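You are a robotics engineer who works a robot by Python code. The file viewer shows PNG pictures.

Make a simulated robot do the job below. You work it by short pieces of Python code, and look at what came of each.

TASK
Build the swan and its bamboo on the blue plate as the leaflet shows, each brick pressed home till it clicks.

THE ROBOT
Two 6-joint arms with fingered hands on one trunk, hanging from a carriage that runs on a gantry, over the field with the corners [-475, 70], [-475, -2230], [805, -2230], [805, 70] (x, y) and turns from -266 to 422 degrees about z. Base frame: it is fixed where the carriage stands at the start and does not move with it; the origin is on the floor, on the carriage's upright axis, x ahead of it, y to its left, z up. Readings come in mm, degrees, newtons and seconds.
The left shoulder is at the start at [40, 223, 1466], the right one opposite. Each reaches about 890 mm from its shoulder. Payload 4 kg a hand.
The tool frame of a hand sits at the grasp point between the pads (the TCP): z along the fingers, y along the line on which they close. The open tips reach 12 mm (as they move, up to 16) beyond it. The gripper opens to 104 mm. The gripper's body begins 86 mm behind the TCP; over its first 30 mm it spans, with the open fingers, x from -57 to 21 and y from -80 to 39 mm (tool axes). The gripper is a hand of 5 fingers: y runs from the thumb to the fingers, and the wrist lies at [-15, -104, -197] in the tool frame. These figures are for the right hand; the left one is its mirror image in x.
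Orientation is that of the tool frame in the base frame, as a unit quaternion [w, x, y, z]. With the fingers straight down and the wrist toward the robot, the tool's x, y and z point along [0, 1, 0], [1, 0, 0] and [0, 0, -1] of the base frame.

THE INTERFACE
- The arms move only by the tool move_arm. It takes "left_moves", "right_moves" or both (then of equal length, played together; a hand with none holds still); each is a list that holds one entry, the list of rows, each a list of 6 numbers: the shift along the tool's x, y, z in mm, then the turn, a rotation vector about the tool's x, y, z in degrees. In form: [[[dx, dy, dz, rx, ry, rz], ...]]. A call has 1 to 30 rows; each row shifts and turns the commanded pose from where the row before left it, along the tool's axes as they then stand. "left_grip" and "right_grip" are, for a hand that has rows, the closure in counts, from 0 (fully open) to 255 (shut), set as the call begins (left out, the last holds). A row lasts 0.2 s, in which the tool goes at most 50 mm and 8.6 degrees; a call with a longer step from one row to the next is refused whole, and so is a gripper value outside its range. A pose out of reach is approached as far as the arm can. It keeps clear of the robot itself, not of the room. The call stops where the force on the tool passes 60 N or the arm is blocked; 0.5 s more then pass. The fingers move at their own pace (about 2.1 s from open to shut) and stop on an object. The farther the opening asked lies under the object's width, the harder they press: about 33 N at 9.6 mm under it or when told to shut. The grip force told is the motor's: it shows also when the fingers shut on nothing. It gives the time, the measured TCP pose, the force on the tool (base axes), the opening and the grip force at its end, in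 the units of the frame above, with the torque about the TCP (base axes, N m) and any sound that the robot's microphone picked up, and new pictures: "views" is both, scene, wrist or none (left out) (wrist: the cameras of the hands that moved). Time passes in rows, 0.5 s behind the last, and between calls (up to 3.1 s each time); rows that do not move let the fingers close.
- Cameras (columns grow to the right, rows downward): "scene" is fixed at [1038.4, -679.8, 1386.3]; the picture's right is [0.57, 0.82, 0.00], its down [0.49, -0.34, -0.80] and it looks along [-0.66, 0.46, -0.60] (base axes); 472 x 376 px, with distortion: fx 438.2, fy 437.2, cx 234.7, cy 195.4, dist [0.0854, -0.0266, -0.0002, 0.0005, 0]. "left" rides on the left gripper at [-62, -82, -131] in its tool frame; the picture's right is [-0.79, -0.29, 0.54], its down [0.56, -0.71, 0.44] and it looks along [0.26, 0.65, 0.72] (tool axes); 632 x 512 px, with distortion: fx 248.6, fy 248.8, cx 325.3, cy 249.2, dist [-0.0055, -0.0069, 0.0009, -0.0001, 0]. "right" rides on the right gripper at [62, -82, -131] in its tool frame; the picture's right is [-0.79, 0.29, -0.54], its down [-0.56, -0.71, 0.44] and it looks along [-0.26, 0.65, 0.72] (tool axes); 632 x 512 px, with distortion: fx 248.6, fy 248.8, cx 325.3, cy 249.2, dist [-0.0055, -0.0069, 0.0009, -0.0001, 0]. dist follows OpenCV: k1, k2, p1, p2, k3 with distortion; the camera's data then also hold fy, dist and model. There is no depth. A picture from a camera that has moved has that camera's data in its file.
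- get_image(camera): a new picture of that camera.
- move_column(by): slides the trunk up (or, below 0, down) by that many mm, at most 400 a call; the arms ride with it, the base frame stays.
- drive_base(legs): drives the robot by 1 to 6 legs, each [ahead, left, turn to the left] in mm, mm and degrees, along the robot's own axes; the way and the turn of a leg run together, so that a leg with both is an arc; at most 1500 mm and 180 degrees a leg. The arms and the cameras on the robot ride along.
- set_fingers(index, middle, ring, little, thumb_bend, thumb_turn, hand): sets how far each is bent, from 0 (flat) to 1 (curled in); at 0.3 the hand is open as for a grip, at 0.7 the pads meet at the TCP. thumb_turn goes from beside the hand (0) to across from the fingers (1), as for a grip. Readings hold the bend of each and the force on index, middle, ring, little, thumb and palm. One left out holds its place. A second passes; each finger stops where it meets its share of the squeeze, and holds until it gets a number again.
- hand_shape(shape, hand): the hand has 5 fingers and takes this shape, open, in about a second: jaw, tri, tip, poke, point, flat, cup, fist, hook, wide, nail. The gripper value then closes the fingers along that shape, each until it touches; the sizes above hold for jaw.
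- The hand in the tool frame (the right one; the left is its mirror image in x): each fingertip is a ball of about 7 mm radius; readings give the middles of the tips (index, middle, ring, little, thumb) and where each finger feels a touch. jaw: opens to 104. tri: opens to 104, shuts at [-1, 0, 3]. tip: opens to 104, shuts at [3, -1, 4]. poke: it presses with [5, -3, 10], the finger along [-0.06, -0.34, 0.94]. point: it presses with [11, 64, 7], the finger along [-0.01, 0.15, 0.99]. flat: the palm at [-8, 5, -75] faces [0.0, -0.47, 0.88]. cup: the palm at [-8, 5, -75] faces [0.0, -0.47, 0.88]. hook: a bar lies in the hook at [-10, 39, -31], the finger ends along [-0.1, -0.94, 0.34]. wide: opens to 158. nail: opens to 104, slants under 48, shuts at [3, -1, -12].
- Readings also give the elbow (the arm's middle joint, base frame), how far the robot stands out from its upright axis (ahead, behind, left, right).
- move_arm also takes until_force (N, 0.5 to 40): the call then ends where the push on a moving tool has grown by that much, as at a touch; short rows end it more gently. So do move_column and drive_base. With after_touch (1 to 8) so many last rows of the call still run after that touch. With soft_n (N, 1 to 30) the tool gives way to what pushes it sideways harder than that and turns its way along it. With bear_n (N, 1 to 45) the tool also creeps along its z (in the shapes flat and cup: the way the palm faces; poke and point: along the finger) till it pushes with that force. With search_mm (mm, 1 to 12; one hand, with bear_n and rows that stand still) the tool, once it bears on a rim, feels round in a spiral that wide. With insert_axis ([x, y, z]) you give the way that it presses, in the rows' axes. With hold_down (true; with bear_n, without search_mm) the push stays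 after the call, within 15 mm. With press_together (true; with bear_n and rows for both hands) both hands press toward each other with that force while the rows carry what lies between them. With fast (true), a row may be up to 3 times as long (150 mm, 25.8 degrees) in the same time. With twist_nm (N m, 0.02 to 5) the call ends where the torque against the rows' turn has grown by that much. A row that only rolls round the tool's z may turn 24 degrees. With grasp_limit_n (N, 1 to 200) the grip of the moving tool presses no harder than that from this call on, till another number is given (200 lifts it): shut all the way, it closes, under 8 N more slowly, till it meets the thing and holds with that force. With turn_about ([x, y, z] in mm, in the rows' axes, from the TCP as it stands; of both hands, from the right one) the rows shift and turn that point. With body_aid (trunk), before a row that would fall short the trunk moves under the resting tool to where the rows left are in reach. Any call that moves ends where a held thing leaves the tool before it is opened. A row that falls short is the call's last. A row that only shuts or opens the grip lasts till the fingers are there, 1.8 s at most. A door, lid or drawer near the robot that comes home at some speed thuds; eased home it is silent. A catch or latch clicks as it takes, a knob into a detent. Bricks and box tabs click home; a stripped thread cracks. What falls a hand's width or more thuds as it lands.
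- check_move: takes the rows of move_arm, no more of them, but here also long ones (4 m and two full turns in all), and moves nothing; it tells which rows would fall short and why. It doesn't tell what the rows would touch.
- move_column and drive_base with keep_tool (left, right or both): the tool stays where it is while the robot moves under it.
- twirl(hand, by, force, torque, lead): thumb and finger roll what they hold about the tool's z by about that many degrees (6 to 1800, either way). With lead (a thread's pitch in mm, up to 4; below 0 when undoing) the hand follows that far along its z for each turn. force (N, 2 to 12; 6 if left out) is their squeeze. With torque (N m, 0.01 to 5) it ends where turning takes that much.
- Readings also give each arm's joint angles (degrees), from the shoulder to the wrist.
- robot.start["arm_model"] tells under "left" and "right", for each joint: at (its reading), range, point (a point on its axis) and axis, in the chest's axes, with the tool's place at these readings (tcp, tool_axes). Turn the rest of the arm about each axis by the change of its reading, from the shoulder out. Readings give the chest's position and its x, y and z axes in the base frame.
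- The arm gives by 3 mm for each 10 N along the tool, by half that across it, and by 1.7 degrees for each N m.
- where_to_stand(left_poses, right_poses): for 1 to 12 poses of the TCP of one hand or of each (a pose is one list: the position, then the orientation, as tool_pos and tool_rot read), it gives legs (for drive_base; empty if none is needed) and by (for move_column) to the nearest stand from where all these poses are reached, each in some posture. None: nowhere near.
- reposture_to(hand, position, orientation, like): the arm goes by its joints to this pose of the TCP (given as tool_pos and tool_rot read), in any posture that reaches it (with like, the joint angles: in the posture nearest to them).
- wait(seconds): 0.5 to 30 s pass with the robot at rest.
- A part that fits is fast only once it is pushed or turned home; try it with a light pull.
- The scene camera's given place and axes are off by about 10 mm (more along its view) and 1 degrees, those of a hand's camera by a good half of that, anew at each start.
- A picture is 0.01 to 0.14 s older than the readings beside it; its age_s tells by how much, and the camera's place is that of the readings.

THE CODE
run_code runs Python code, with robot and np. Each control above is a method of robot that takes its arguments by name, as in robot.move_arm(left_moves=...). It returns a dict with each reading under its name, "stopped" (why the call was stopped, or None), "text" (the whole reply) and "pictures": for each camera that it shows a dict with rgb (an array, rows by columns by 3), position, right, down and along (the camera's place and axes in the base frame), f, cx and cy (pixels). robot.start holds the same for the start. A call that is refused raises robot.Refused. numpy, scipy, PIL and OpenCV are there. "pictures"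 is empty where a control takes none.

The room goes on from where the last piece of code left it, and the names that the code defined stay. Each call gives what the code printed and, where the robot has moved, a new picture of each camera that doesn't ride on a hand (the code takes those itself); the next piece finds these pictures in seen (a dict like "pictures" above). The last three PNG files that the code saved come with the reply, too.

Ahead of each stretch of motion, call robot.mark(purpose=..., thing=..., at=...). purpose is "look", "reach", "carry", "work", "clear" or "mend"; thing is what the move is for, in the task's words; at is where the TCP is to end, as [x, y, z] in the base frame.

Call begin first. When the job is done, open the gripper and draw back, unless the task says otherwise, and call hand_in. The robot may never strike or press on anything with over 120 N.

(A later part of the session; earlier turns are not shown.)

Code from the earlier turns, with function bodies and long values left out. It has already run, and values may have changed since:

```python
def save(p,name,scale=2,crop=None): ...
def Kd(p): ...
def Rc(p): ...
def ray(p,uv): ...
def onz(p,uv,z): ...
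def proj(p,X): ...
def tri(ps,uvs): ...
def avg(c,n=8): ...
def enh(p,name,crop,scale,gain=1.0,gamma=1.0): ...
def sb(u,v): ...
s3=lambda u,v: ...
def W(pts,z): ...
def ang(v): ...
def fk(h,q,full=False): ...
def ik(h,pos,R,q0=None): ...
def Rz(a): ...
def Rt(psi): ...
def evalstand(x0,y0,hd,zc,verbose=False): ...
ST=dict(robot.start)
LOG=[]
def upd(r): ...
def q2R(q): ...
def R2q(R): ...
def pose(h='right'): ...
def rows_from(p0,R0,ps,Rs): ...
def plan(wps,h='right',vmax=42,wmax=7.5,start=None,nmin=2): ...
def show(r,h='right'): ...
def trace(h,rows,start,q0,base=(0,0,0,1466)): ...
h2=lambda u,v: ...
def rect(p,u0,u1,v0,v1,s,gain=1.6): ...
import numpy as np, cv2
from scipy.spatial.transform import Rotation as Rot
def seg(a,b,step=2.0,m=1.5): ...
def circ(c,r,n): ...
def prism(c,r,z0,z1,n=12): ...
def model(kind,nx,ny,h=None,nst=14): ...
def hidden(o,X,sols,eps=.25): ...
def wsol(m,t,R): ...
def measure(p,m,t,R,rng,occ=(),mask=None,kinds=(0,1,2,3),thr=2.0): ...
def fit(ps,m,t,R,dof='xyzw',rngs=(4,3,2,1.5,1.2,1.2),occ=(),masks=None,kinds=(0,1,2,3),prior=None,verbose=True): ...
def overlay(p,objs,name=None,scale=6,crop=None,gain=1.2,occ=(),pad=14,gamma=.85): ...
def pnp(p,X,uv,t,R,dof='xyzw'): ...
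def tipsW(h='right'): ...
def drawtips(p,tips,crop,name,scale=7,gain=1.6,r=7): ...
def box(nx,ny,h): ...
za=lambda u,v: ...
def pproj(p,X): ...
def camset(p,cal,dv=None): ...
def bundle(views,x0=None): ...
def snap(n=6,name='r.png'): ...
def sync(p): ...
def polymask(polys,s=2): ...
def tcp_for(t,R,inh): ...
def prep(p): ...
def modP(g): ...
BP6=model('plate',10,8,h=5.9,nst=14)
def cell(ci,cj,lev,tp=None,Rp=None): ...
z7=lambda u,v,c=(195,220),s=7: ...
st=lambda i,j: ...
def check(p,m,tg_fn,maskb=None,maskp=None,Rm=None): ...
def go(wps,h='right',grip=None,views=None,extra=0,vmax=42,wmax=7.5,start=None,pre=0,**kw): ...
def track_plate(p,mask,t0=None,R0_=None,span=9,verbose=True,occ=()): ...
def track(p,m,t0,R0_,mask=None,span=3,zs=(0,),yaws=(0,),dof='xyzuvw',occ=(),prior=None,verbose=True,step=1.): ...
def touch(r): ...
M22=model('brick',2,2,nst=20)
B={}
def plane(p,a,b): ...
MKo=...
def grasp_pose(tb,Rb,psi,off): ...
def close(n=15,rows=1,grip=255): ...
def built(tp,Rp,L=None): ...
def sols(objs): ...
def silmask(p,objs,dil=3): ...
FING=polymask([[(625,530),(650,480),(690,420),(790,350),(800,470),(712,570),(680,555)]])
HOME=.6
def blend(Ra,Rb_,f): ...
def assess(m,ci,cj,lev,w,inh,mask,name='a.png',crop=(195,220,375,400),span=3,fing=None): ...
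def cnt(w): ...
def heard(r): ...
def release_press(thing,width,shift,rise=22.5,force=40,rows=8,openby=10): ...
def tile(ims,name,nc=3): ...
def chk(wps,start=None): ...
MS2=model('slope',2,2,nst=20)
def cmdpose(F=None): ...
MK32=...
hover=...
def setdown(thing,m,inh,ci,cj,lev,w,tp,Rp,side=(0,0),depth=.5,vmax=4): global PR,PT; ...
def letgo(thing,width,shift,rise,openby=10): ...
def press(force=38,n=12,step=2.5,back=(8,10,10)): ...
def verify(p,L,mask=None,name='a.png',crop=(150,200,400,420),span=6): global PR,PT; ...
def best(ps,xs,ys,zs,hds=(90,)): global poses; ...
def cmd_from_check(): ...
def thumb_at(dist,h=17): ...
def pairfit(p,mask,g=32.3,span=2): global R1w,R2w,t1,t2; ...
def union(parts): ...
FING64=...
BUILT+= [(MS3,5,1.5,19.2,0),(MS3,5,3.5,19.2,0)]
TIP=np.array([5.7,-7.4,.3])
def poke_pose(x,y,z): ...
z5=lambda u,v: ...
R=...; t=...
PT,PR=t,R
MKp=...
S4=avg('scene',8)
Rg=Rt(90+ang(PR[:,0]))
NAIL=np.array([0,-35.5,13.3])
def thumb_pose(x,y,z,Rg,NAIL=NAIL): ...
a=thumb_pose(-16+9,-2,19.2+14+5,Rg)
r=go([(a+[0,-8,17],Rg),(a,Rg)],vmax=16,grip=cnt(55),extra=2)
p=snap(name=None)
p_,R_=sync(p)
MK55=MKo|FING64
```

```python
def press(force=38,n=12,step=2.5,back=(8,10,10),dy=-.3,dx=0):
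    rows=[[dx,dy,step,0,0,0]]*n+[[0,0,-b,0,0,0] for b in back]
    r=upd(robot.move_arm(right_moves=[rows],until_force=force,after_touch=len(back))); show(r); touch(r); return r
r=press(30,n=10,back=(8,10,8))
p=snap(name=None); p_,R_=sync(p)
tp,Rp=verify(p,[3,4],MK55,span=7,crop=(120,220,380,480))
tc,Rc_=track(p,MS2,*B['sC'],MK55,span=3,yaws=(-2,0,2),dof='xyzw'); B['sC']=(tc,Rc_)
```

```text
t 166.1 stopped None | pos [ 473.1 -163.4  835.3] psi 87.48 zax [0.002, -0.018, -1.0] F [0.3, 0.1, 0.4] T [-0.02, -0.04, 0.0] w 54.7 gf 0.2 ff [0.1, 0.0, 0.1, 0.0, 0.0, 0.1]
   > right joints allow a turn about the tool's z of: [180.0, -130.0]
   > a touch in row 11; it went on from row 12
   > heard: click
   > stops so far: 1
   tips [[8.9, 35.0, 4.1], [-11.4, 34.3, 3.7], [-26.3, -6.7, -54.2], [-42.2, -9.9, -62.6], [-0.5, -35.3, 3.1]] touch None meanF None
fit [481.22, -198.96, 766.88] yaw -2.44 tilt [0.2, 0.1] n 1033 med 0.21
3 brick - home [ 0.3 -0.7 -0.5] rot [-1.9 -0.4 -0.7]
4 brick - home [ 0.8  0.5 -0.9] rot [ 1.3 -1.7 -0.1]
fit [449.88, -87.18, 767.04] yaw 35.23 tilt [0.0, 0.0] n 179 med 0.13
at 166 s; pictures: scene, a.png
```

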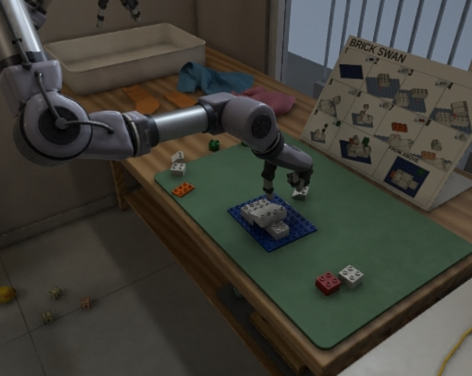

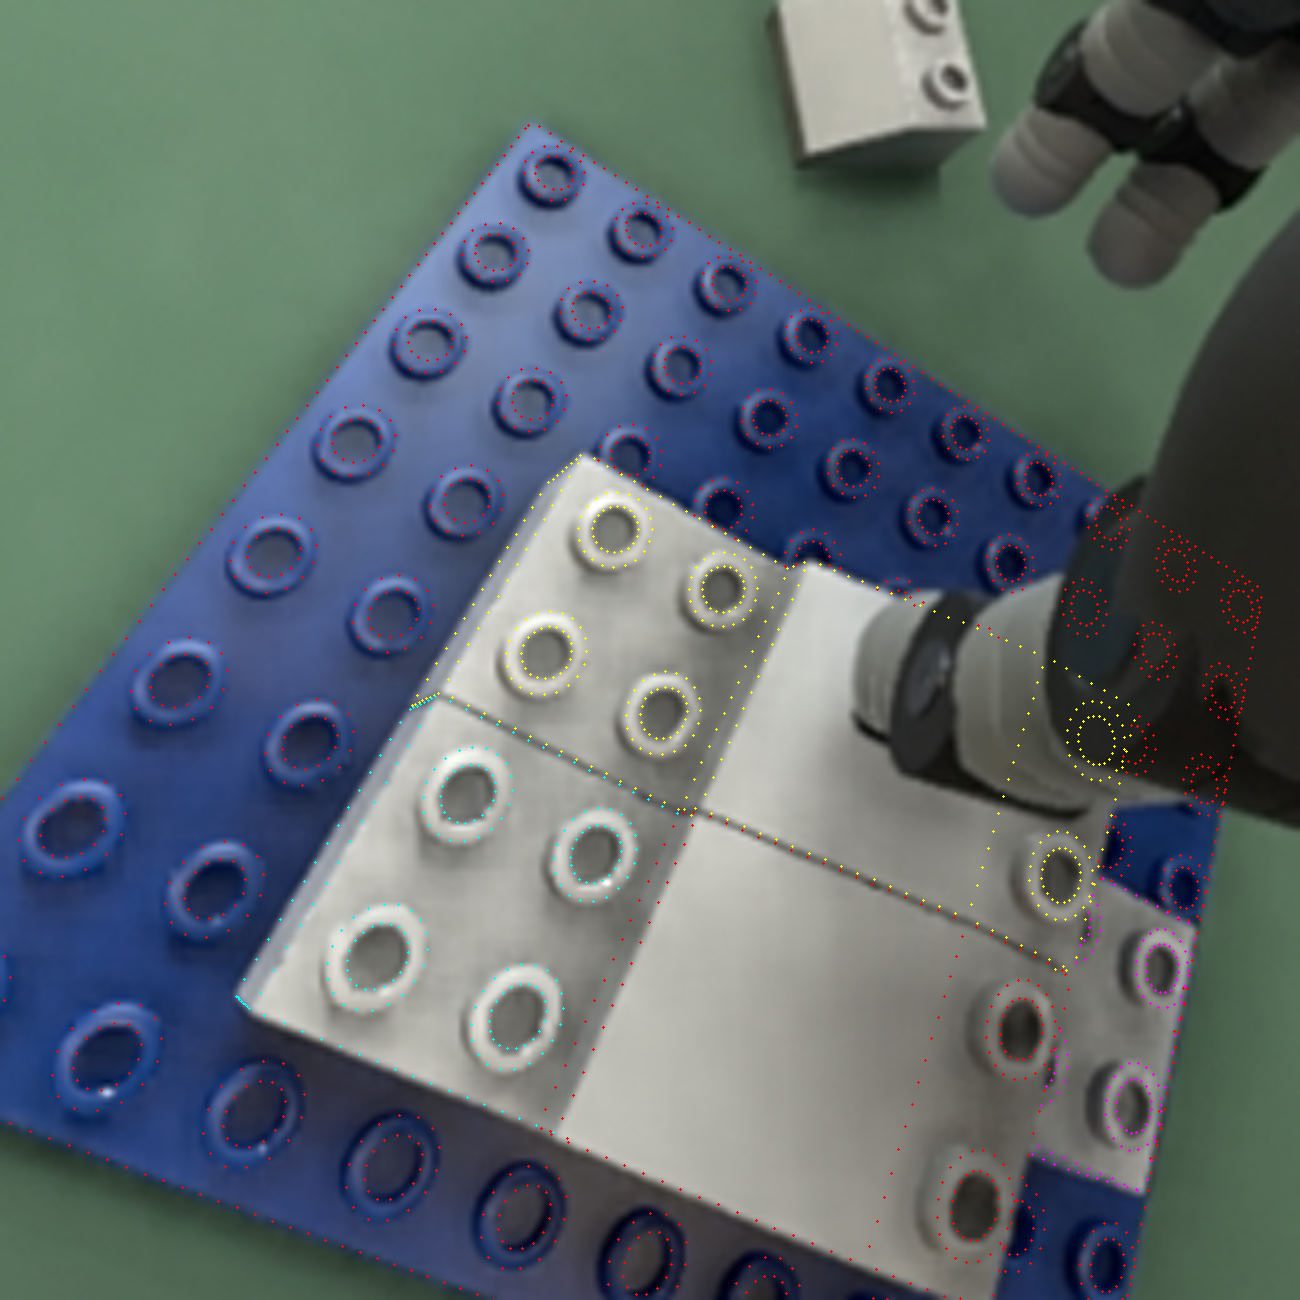

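```python
def reach(thing,m,t,R,psi,off,via=(),hov=32,width=55,mask=None,span=4.5,yaws=(-2,0,2),start=None,occ=(),vmax=42):
    pg,Rg=grasp_pose(t,R,psi,off)
    robot.mark(purpose='reach',thing=thing,at=list(map(float,pg)))
    r=go(list(via)+[(pg+[0,0,hov],Rg)],grip=cnt(width),extra=2,start=start,vmax=vmax); print(ST['right_joint angles'])
    p=snap(); p_,R_=sync(p)
    tb,Rb=track(p,m,t,R,MKo if mask is None else mask,span=span,step=1.5,yaws=yaws,dof='xyzw',occ=occ)
    print('in hand',R_.T@(tb-p_)); overlay(p,[(m,tb,Rb)],'a.png',9,gain=1.3); return p,tb,Rb
t,R=B['sC']
chk([((t[0],t[1],815),Rt(125)),((t[0],t[1],782),Rt(125)),((520,-150,840),Rt(100)),((530,-217,808),Rt(88))])
p,tb,Rb=reach('white tail slope',MS2,t,R,ang(R[:,0])+90,(1.2,-.5,15.8),via=[((460,-120,832),Rt(109))])
```

```text
every row is in reach
right fingertips at the last pose, as now bent (base frame): [[522.0, -182.0, 806.0], [541.0, -183.0, 806.0], [555.0, -225.0, 865.0], [571.0, -228.0, 872.0], [528.0, -252.0, 807.0]]
t 168.1 stopped None | pos [449.2 -88.  815.6] psi 125.38 zax [0.0, 0.0, -1.0] F [-1.1, 0.2, 0.7] T [0.03, 0.03, -0.01] w 55.1 gf 0.0 ff [0.1, 0.0, 0.1, 0.0, 0.0, 0.1]
   > right joints allow a turn about the tool's z of: [170.0, -30.0]
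   > stops so far: 1
[15.3, 30.3, 0.0, 68.7, 58.3, -62.2, -53.7]
fit [449.94, -87.65, 767.17] yaw 35.31 tilt [0.0, 0.0] n 156 med 0.12
in hand [ 1.1  0.3 47.9]
at 168 s; pictures: scene, r.png, a.png
```

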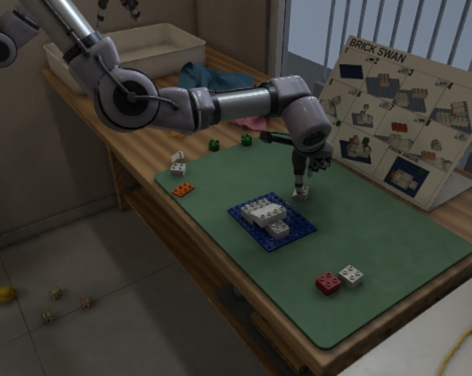

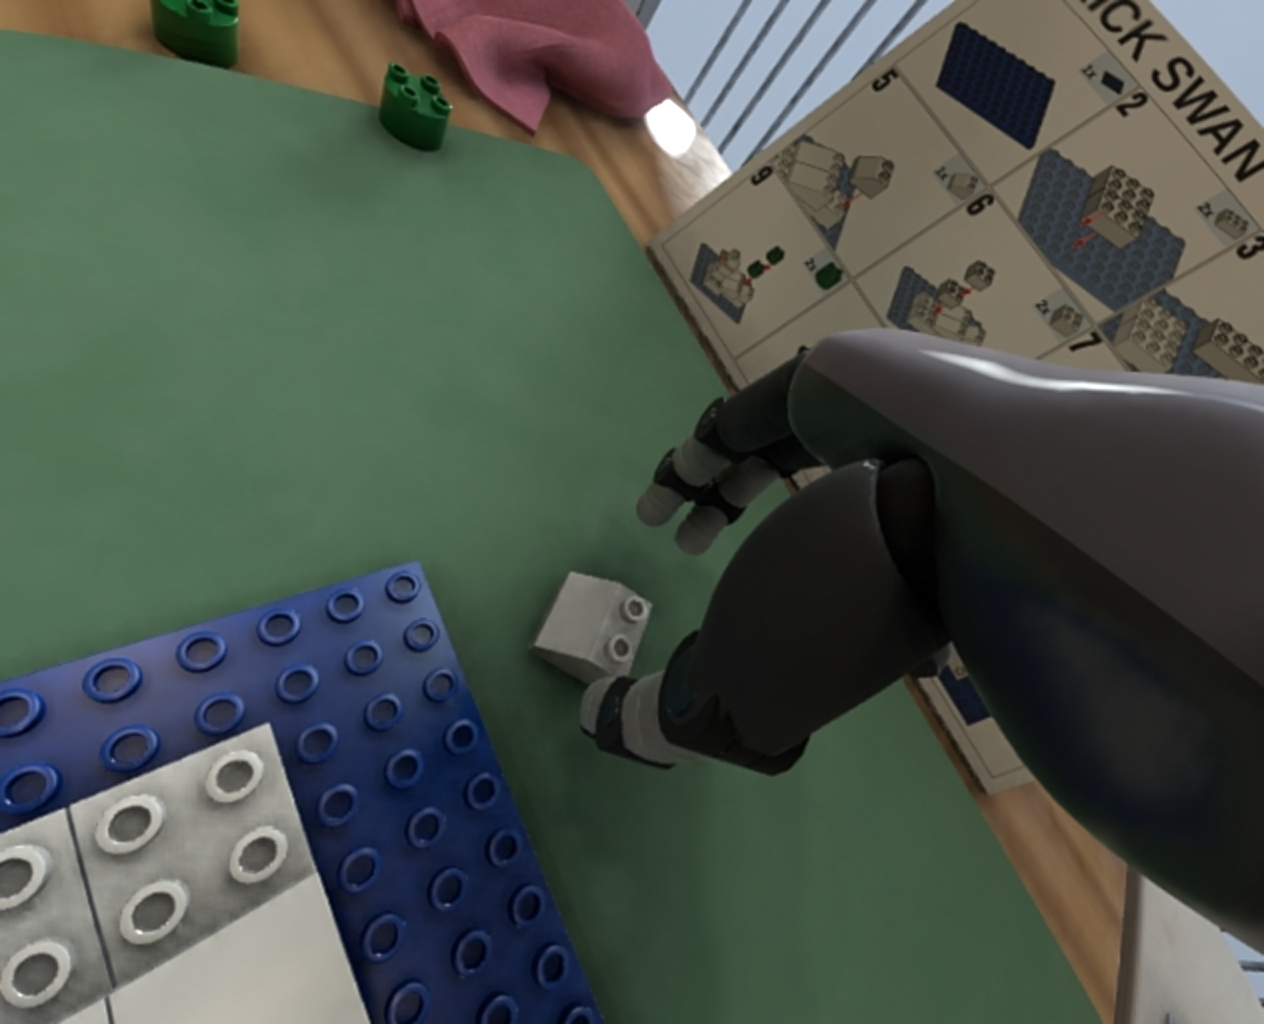

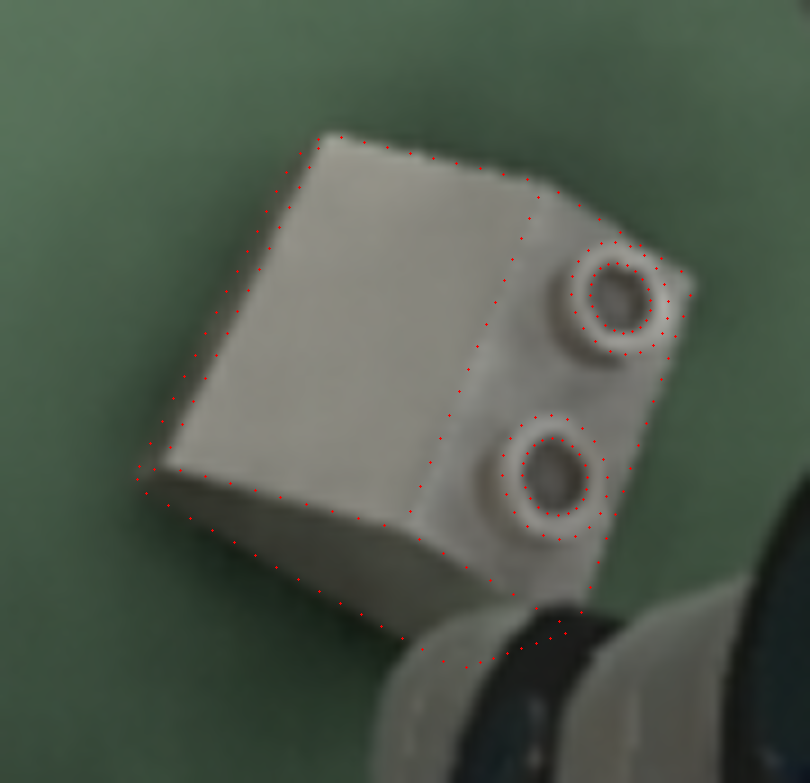

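```python
def pick(m,tb,Rb,psi,off,n=16,mask=None):
    pg,Rg=grasp_pose(tb,Rb,psi,off)
    r=go([(pg+[0,0,14],Rg),(pg,Rg)],vmax=12)
    if r['stopped']: raise RuntimeError('stopped')
    r=close(n)
    p=snap(3,name=None); p_,R_=sync(p)
    tb,Rb=track(p,m,tb,Rb,MK32 if mask is None else mask,span=2,zs=(0,1),prior=[0,0,0,.3,.3,0])
    inh=(R_.T@(tb-p_),R_.T@Rb); print('in hand',inh[0]); overlay(p,[(m,tb,Rb)],'b.png',8,gain=1.3)
    if not(ST['right_grip_force']>5 and 20<ST['right_width']<34): raise RuntimeError('grip')
    return p_,R_,inh
p_,R_,inh=pick(MS2,tb,Rb,ang(Rb[:,0])+90,(.6,-.5,16),n=20)
tg=cell(7.5,2.5,19.2+HOME); ph,Rh=tcp_for(tg+PR@[8,0,13],PR,inh); Rh=Rt(ang(Rh[:,1]))
robot.mark(purpose='carry',thing='white tail slope',at=list(map(float,ph+[-8,0,-13])))
r=go([(p_+[8,-3,38],Rt(120)),((505,-135,846),Rt(104)),(ph+[3,8,22],Rt(89)),(ph,Rh)],extra=2,vmax=34)
p=snap()
inh,tp,Rp,tb,Rb=hover(p,MS2,inh,MK32,7.5,2.5,19.2,0)
```

```text
t 169.2 stopped None | pos [447.5 -86.9 784. ] psi 125.28 zax [0.0, 0.0, -1.0] F [0.4, 0.6, 0.1] T [-0.01, 0.0, 0.02] w 55.1 gf 0.1 ff [0.1, 0.0, 0.0, 0.0, 0.0, 0.0]
   > right joints allow a turn about the tool's z of: [150.0, -20.0]
   > stops so far: 1
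t 171.1 stopped None | pos [447.7 -87.1 784.1] psi 125.28 zax [0.002, 0.001, -1.0] F [-0.6, 0.2, 1.0] T [0.0, 0.01, -0.03] w 24.1 gf 20.2 ff [10.2, 9.3, 0.0, 0.1, 19.6, 0.0]
   > right joints allow a turn about the tool's z of: [150.0, -20.0]
   > stops so far: 1
   tips [[7.2, 18.1, 3.4], [-10.1, 18.5, 4.0], [-26.2, -6.0, -59.8], [-41.6, -9.5, -64.9], [0.2, -21.9, 3.9]] touch [[7.5, 14.4, 4.2], [-10.8, 15.3, 3.6], None, None, [-0.2, -17.6, 2.9]] meanF [-0.05, 0.13, 0.08]
fit [449.23, -86.5, 768.31] yaw 35.79 tilt [-0.1, 0.1] n 135 med 0.09
in hand [ 0.5  0.1 15.6]
t 173.3 stopped None | pos [ 537.8 -216.3  822.8] psi 87.14 zax [0.004, 0.008, -1.0] F [0.1, -0.5, -0.2] T [-0.01, 0.01, -0.02] w 23.8 gf 20.1 ff [10.2, 9.0, 0.0, 0.0, 19.4, 0.0]
   > right joints allow a turn about the tool's z of: [190.0, -130.0]
   > stops so far: 1
fit [538.76, -216.93, 805.1] yaw -2.46 tilt [-0.7, -0.3] n 127 med 0.13
in hand [ 0.2  0.  16. ]
fit [480.89, -199.8, 767.43] yaw -2.41 tilt [0.1, -0.2] n 1024 med 0.13
held - home [10.5  1.5 12.1] rot [ 0.  -0.8 -0.1]
at 173 s; pictures: scene, b.png, r.png, a.png
```

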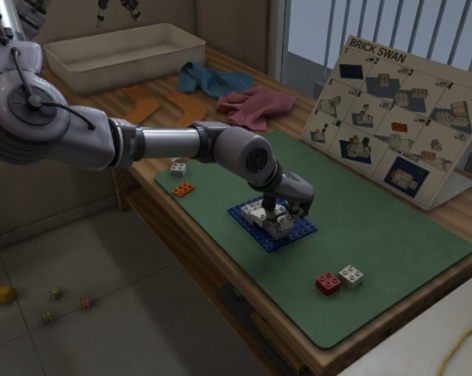

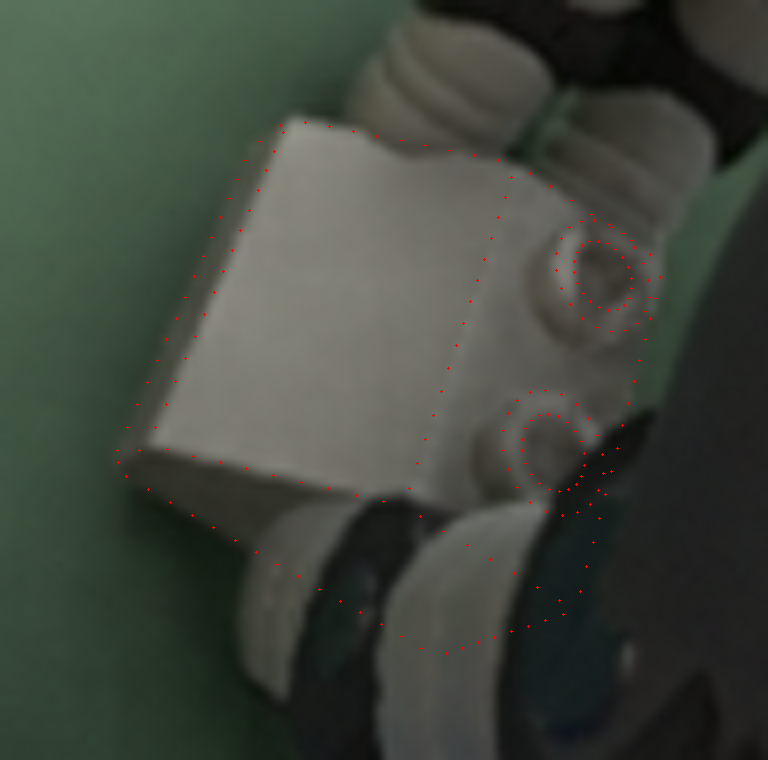

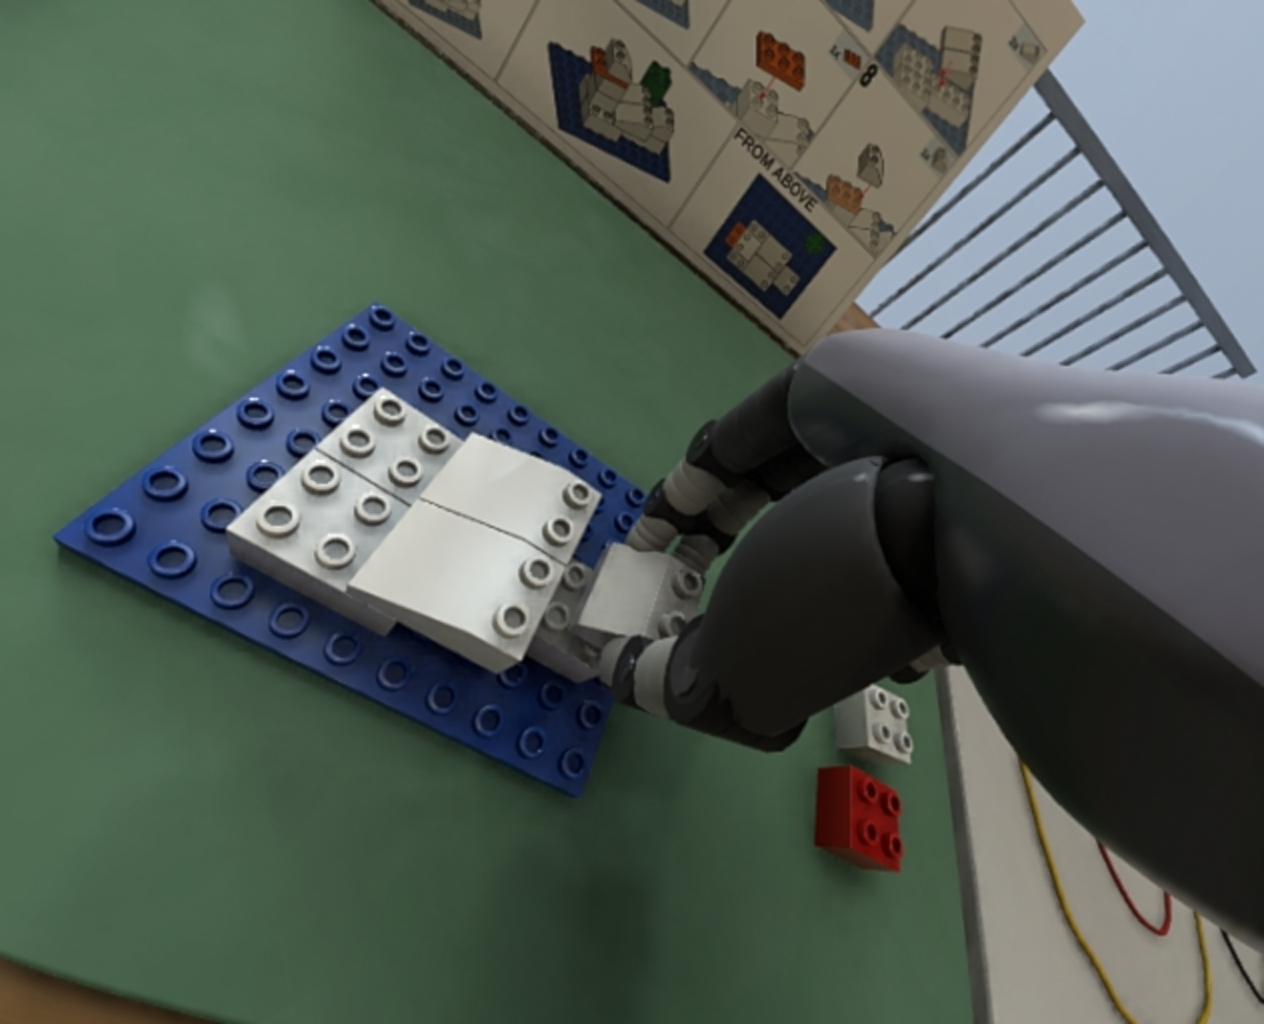

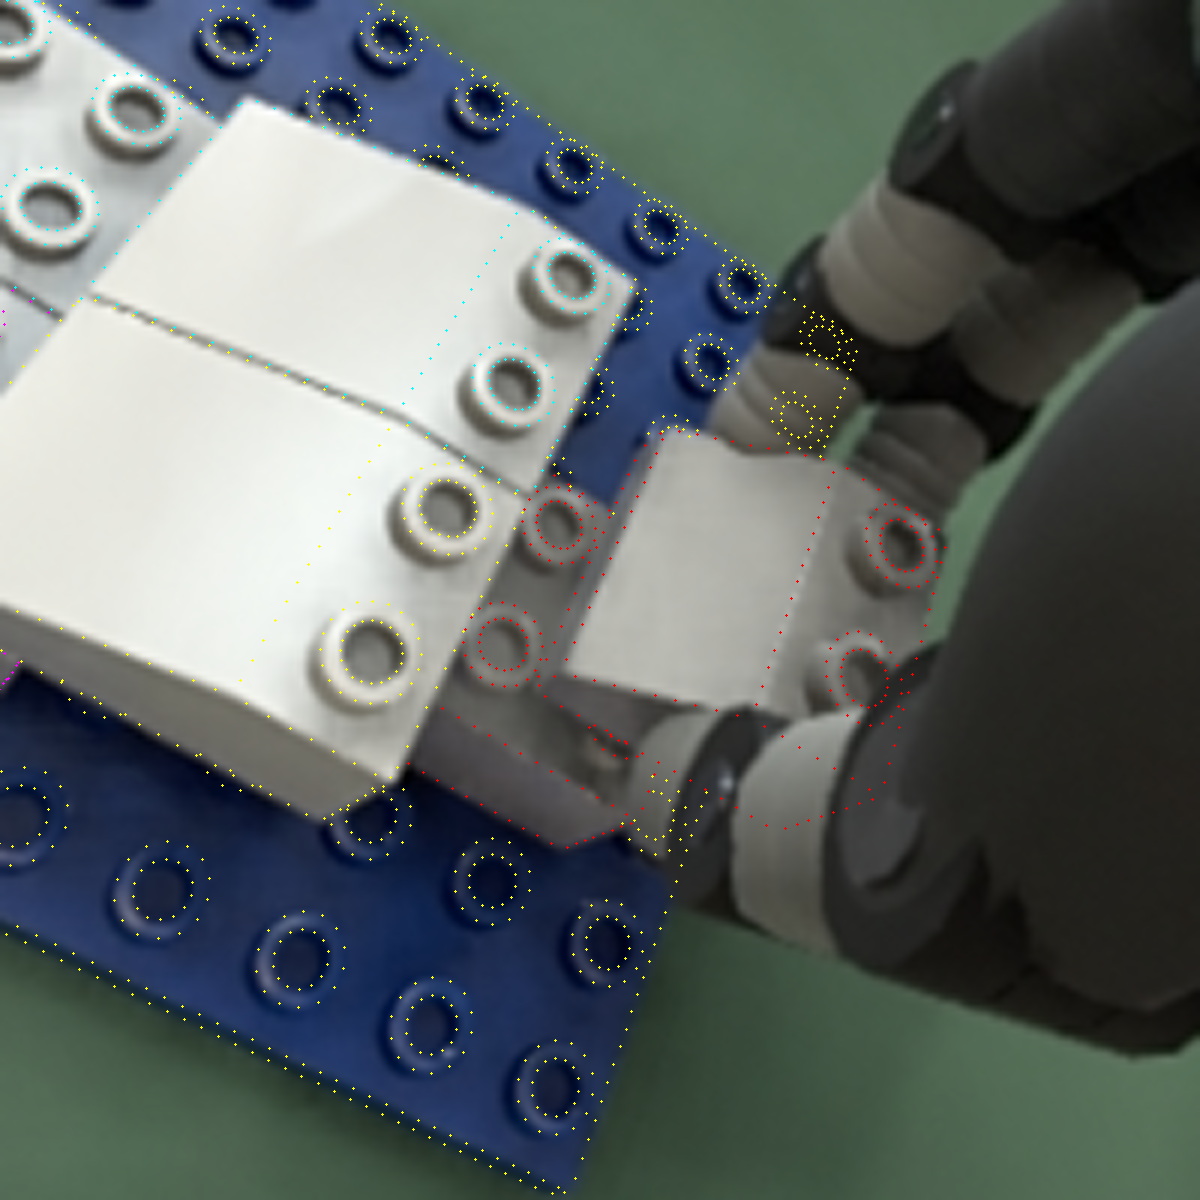

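```python
r=setdown('white tail slope',MS2,inh,7.5,2.5,19.2,0,tp,Rp,side=(.4,0),depth=.6,vmax=4.5)
p,tp,Rp,tb,Rb,d,e=assess(MS2,7.5,2.5,19.2,0,inh,MK32)
```

```text
t 174.6 stopped None | pos [ 527.4 -217.5  812.1] psi 87.25 zax [-0.006, 0.0, -1.0] F [-1.0, -2.0, 7.8] T [-0.02, 0.02, 0.01] w 23.8 gf 20.3 ff [10.3, 9.2, 0.0, 0.0, 21.7, 0.1]
   > right joints allow a turn about the tool's z of: [190.0, -110.0]
   > stops so far: 1
   tips [[7.2, 18.8, 3.3], [-9.8, 18.6, 2.8], [-27.8, -4.9, -65.3], [-42.7, -8.9, -69.8], [0.2, -21.9, 3.9]] touch [[7.5, 14.2, 4.2], [-10.3, 13.4, 2.9], None, None, [-1.0, -18.1, 2.5]] meanF None
fit [535.75, -208.09, 784.84] yaw 1.06 tilt [-2.4, -7.5] n 95 med 0.14
fit [480.85, -199.83, 767.71] yaw -2.50 tilt [-0.0, -0.3] n 954 med 0.13
brick - home [ 7.2 10.2 -8.6] rot [ 7.3 -2.3  3.7] in hand [-6.6  9.7 26.3]
at 175 s; pictures: scene, a.png
```

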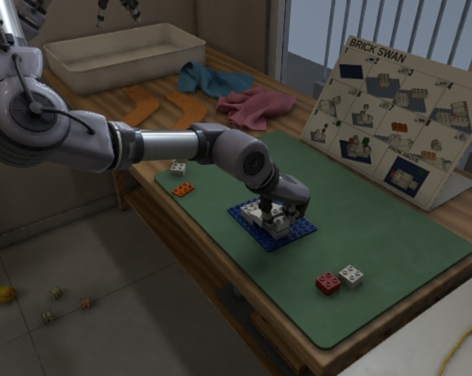

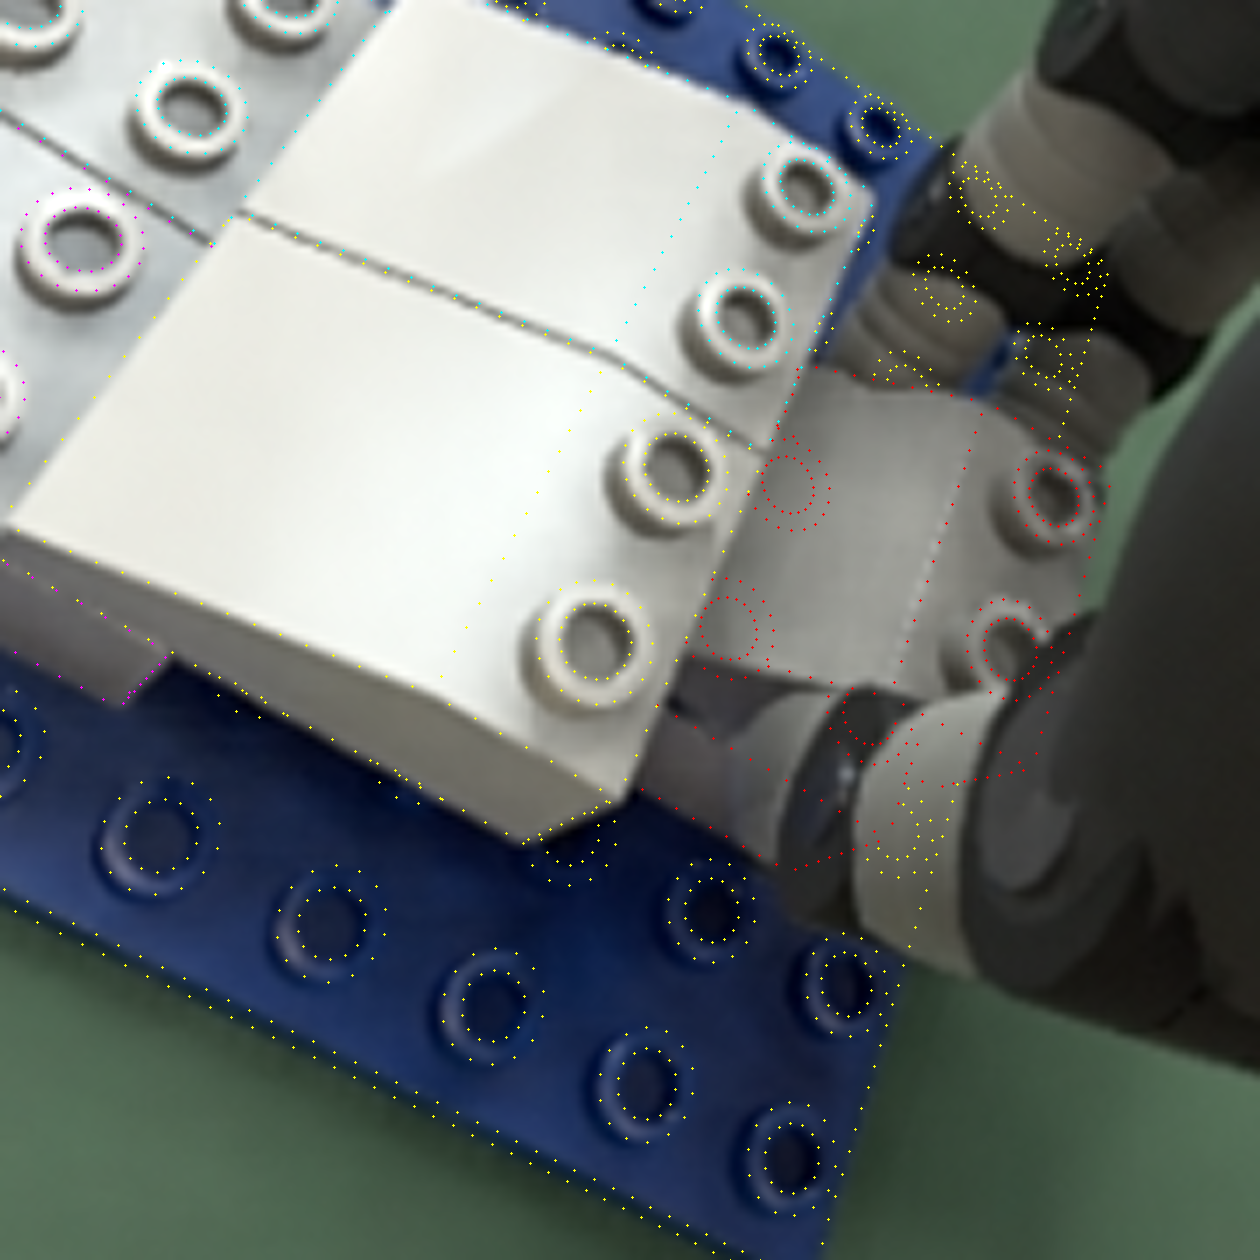

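```python
def assess(m,ci,cj,lev,w,inh,mask,name='a.png',crop=(195,220,375,400),span=3,fing=None,p=None):
    p=snap(name=None) if p is None else p; p_,R_=sync(p)
    tb,Rb,_=fit(p,m,p_+R_@(inh[0]+[0,0,-.5]),R_@inh[1],'xyzuvw',rngs=(2.4,2,1.5,1.2,1,1),masks=mask,occ=sols(built(PT+[0,0,HOME],PR)),prior=[.7,.7,1,.4,.4,.3])
    tp,Rp=track_plate(p,mask|(FING if fing is None else fing)|silmask(p,built(PT,PR)+[(m,tb,Rb)],6),span=span)
    d=Rp.T@(tb-cell(ci,cj,lev+HOME,tp,Rp)); e=Rot.from_matrix(Rp.T@Rb@Rz(-w)).as_rotvec(degrees=True)
    print('brick - home',d,'rot',e,'in hand',R_.T@(tb-p_))
    overlay(p,[(m,tb,Rb),(BP6,tp,Rp)]+built(tp+[0,0,HOME],Rp),name,7,crop=crop,gain=1.4)
    return p,tp,Rp,tb,Rb,d,e
p,tp,Rp,tb,Rb,d,e=assess(MS2,7.5,2.5,19.2,0,inh,MK32,p=p)
if np.abs(d[:2]).max()<1 and d[2]<3.8:
    PT,PR=tp*1,Rz(ang(Rp[:,0])); p_,R_=sync(p)
    robot.mark(purpose='work',thing='white tail slope',at=list(map(float,p_-[0,0,3])))
    r=upd(robot.move_arm(right_moves=[[[0]*6]+[[0,-.3,2.3,0,-.2,0]]*5+[[0]*6]*2+[[0,.7,-5,0,.5,0]]*2],right_grip=255,grasp_limit_n=200)); show(r); touch(r)
    p,tp,Rp,tb,Rb,d,e=assess(MS2,7.5,2.5,19.2,0,inh,MK32,name='b.png')
```

```text
fit [528.54, -217.62, 795.63] yaw -2.31 tilt [0.2, 0.2] n 99 med 0.13
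fit [480.85, -199.83, 767.71] yaw -2.50 tilt [-0.0, -0.3] n 954 med 0.13
brick - home [0.4 0.5 2.3] rot [-0.5  0.2  0.2] in hand [ 0.3 -0.2 15.6]
t 176.9 stopped None | pos [ 526.  -217.4  810.1] psi 87.02 zax [-0.008, 0.0, -1.0] F [0.6, 0.3, 1.4] T [0.05, -0.01, -0.04] w 21.1 gf 32.9 ff [17.0, 15.3, 0.1, 0.1, 31.8, 0.0]
   > right joints allow a turn about the tool's z of: [190.0, -110.0]
   > heard: click
   > stops so far: 1
   tips [[7.2, 18.8, 3.3], [-9.6, 17.7, 3.2], [-26.5, -4.6, -65.0], [-42.7, -7.3, -69.9], [-1.5, -21.4, 2.5]] touch [[7.4, 13.6, 3.8], [-10.1, 13.2, 2.7], None, None, [-1.0, -18.7, 2.1]] meanF None
fit [528.13, -216.97, 792.5] yaw -2.46 tilt [-0.1, -0.5] n 94 med 0.12
fit [480.59, -199.2, 767.54] yaw -2.41 tilt [-0.0, -0.3] n 948 med 0.15
brick - home [ 0.2  0.4 -0.7] rot [ 0.2 -0.1 -0.1] in hand [ 0.  -0.3 15.5]
at 177 s; pictures: scene, a.png, b.png
```

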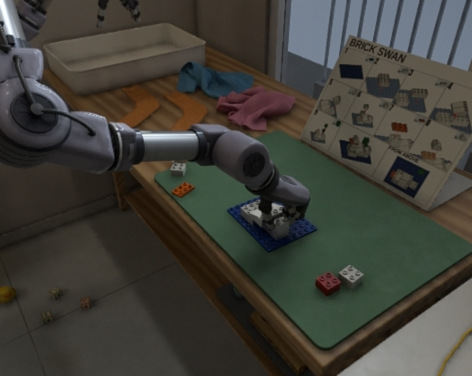

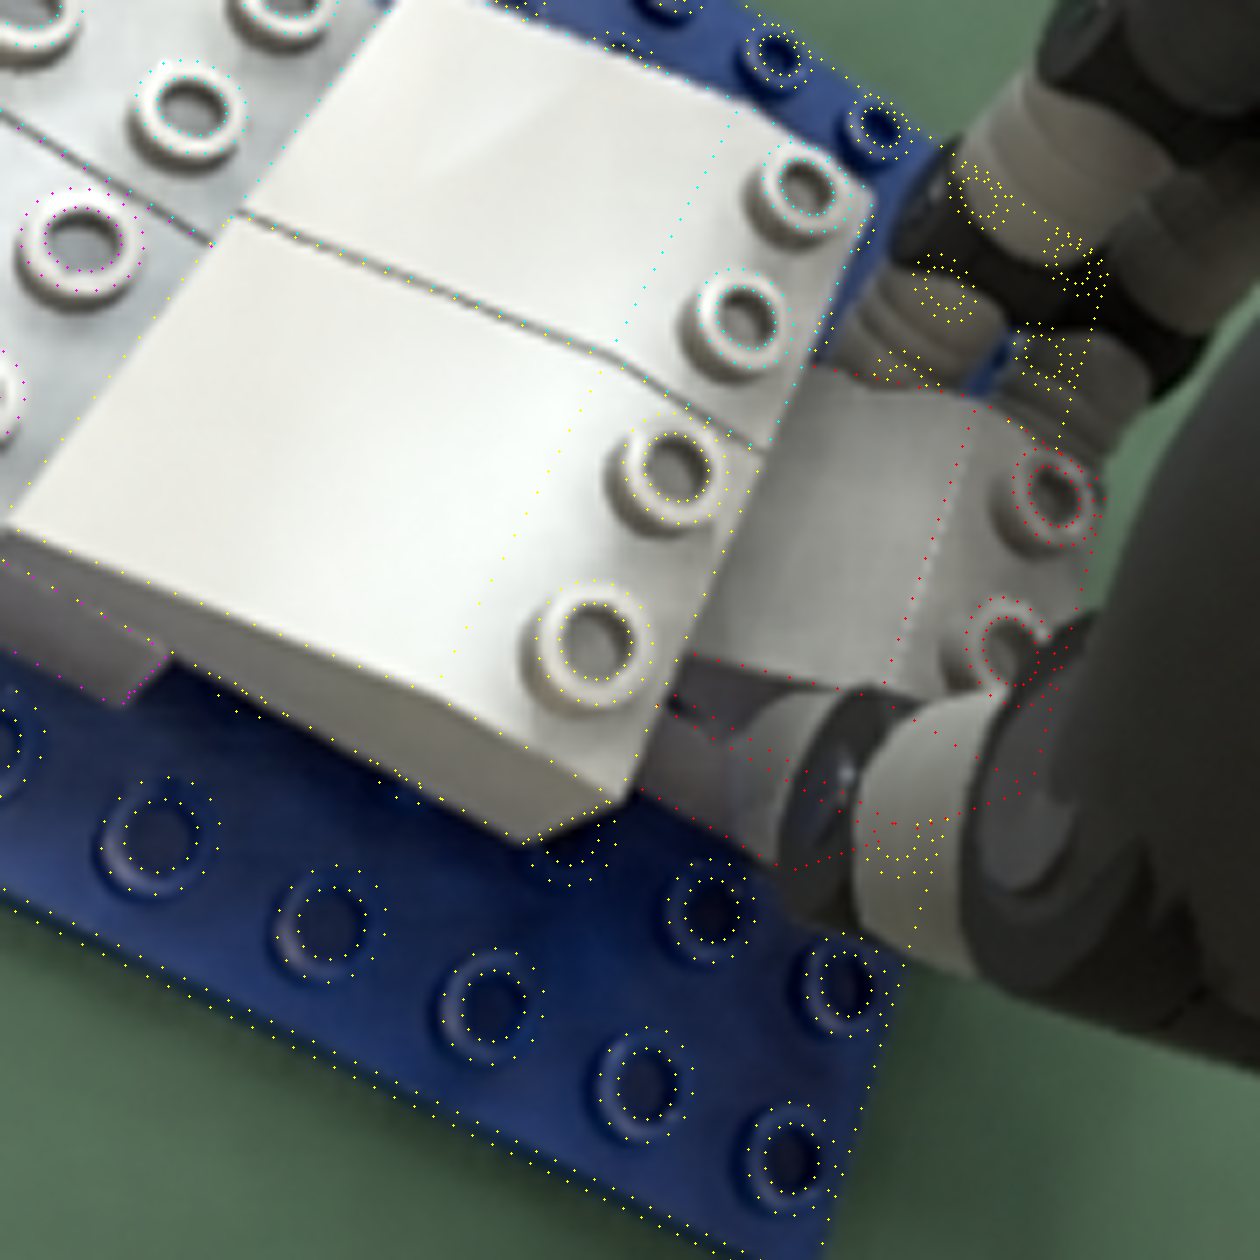

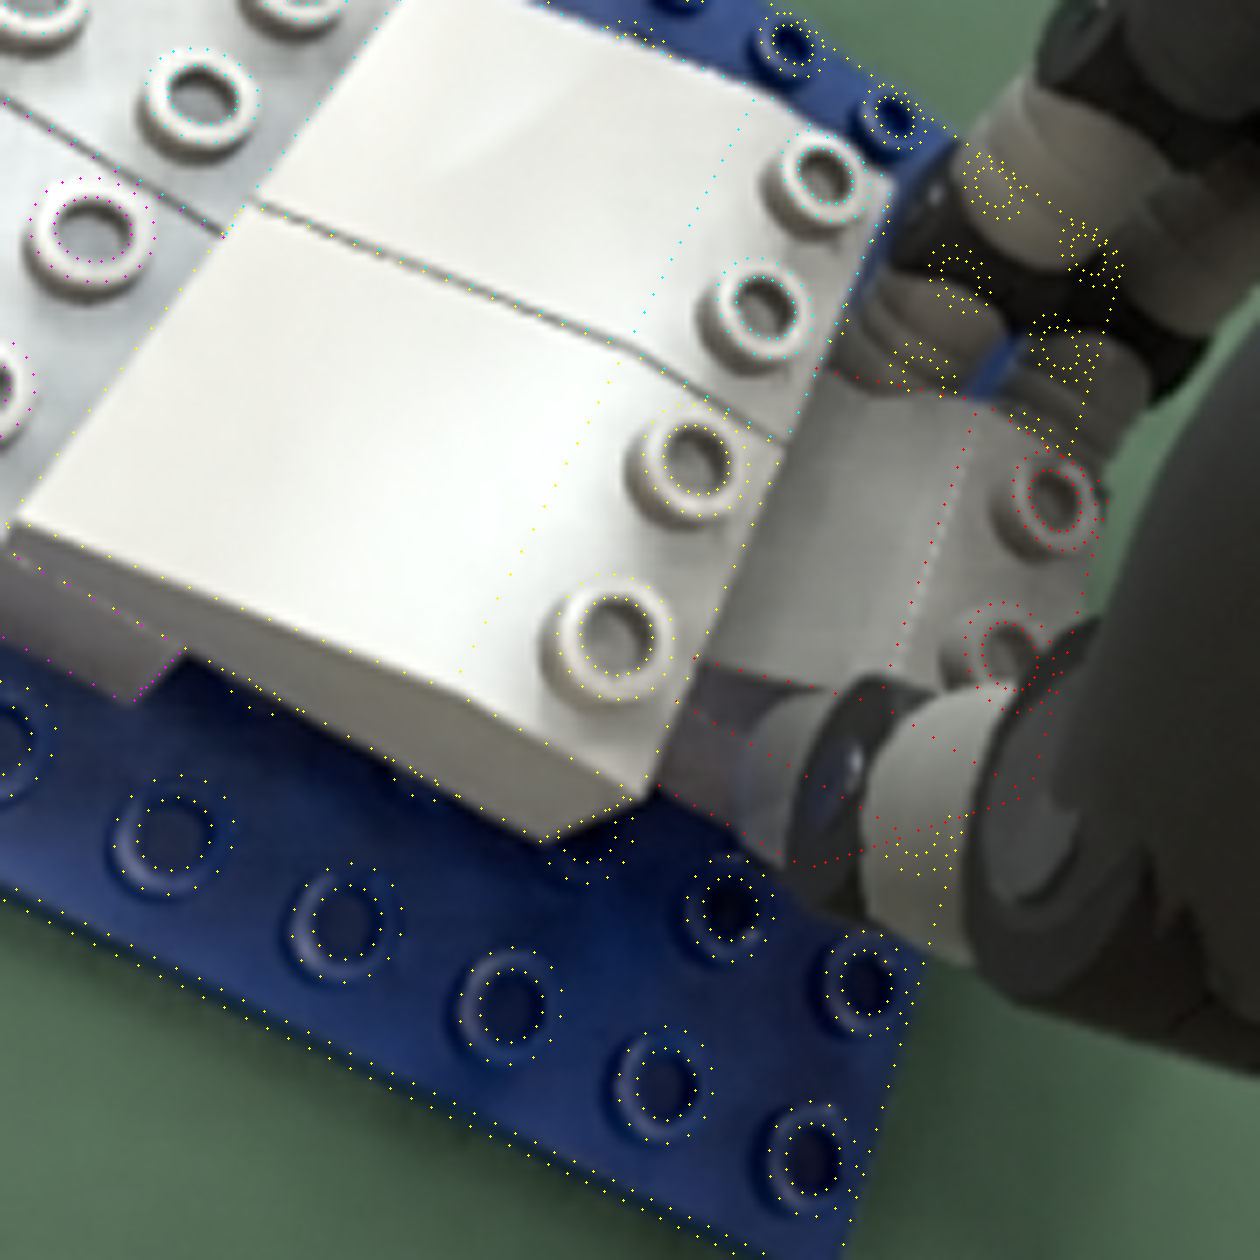

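```python
PT,PR=tp*1,Rz(ang(Rp[:,0])); BUILT.append((MS2,7.5,2.5,19.2,0))
p_,R_=sync(p)
robot.mark(purpose='clear',thing='white tail slope',at=list(map(float,p_+[4,0,26])))
r=upd(robot.move_arm(right_moves=[[[0]*6,[-1,0,0,0,0,0],[-2,0,-8,0,0,0],[-2,0,-16,0,0,0]]],right_grip=cnt(50))); show(r)
t,R=B['2x2b']; p_,R_=pose()
p,tb,Rb=reach('first white 2x2 neck brick',M22,t,R,ang(R[:,0]),(-1,-.5,19),via=[(p_+[70,8,14],Rt(58))],occ=wsol(M22,*B['red']))
```

```text
t 179.2 stopped None | pos [ 531.5 -216.6  832.3] psi 87.14 zax [-0.008, -0.002, -1.0] F [0.0, -0.2, -0.6] T [-0.01, 0.01, 0.0] w 51.3 gf 0.1 ff [0.0, 0.1, 0.1, 0.0, 0.0, 0.1]
   > right joints allow a turn about the tool's z of: [190.0, -150.0]
   > stops so far: 1
t 182.1 stopped None | pos [ 701.3 -190.5  816.8] psi 5.35 zax [-0.003, 0.003, -1.0] F [-0.3, 0.2, 0.5] T [0.0, -0.03, 0.01] w 53.1 gf 0.1 ff [0.0, 0.0, 0.1, 0.0, 0.0, 0.0]
   > right joints allow a turn about the tool's z of: [30.0, -80.0]
   > stops so far: 1
[12.9, 35.4, 0.0, 51.5, -1.9, -58.7, 79.5]
fit [700.15, -190.56, 767.79] yaw 5.18 tilt [0.0, 0.0] n 227 med 0.13
in hand [ 0.2 -0.  48.3]
at 182 s; pictures: scene, r.png, a.png
```

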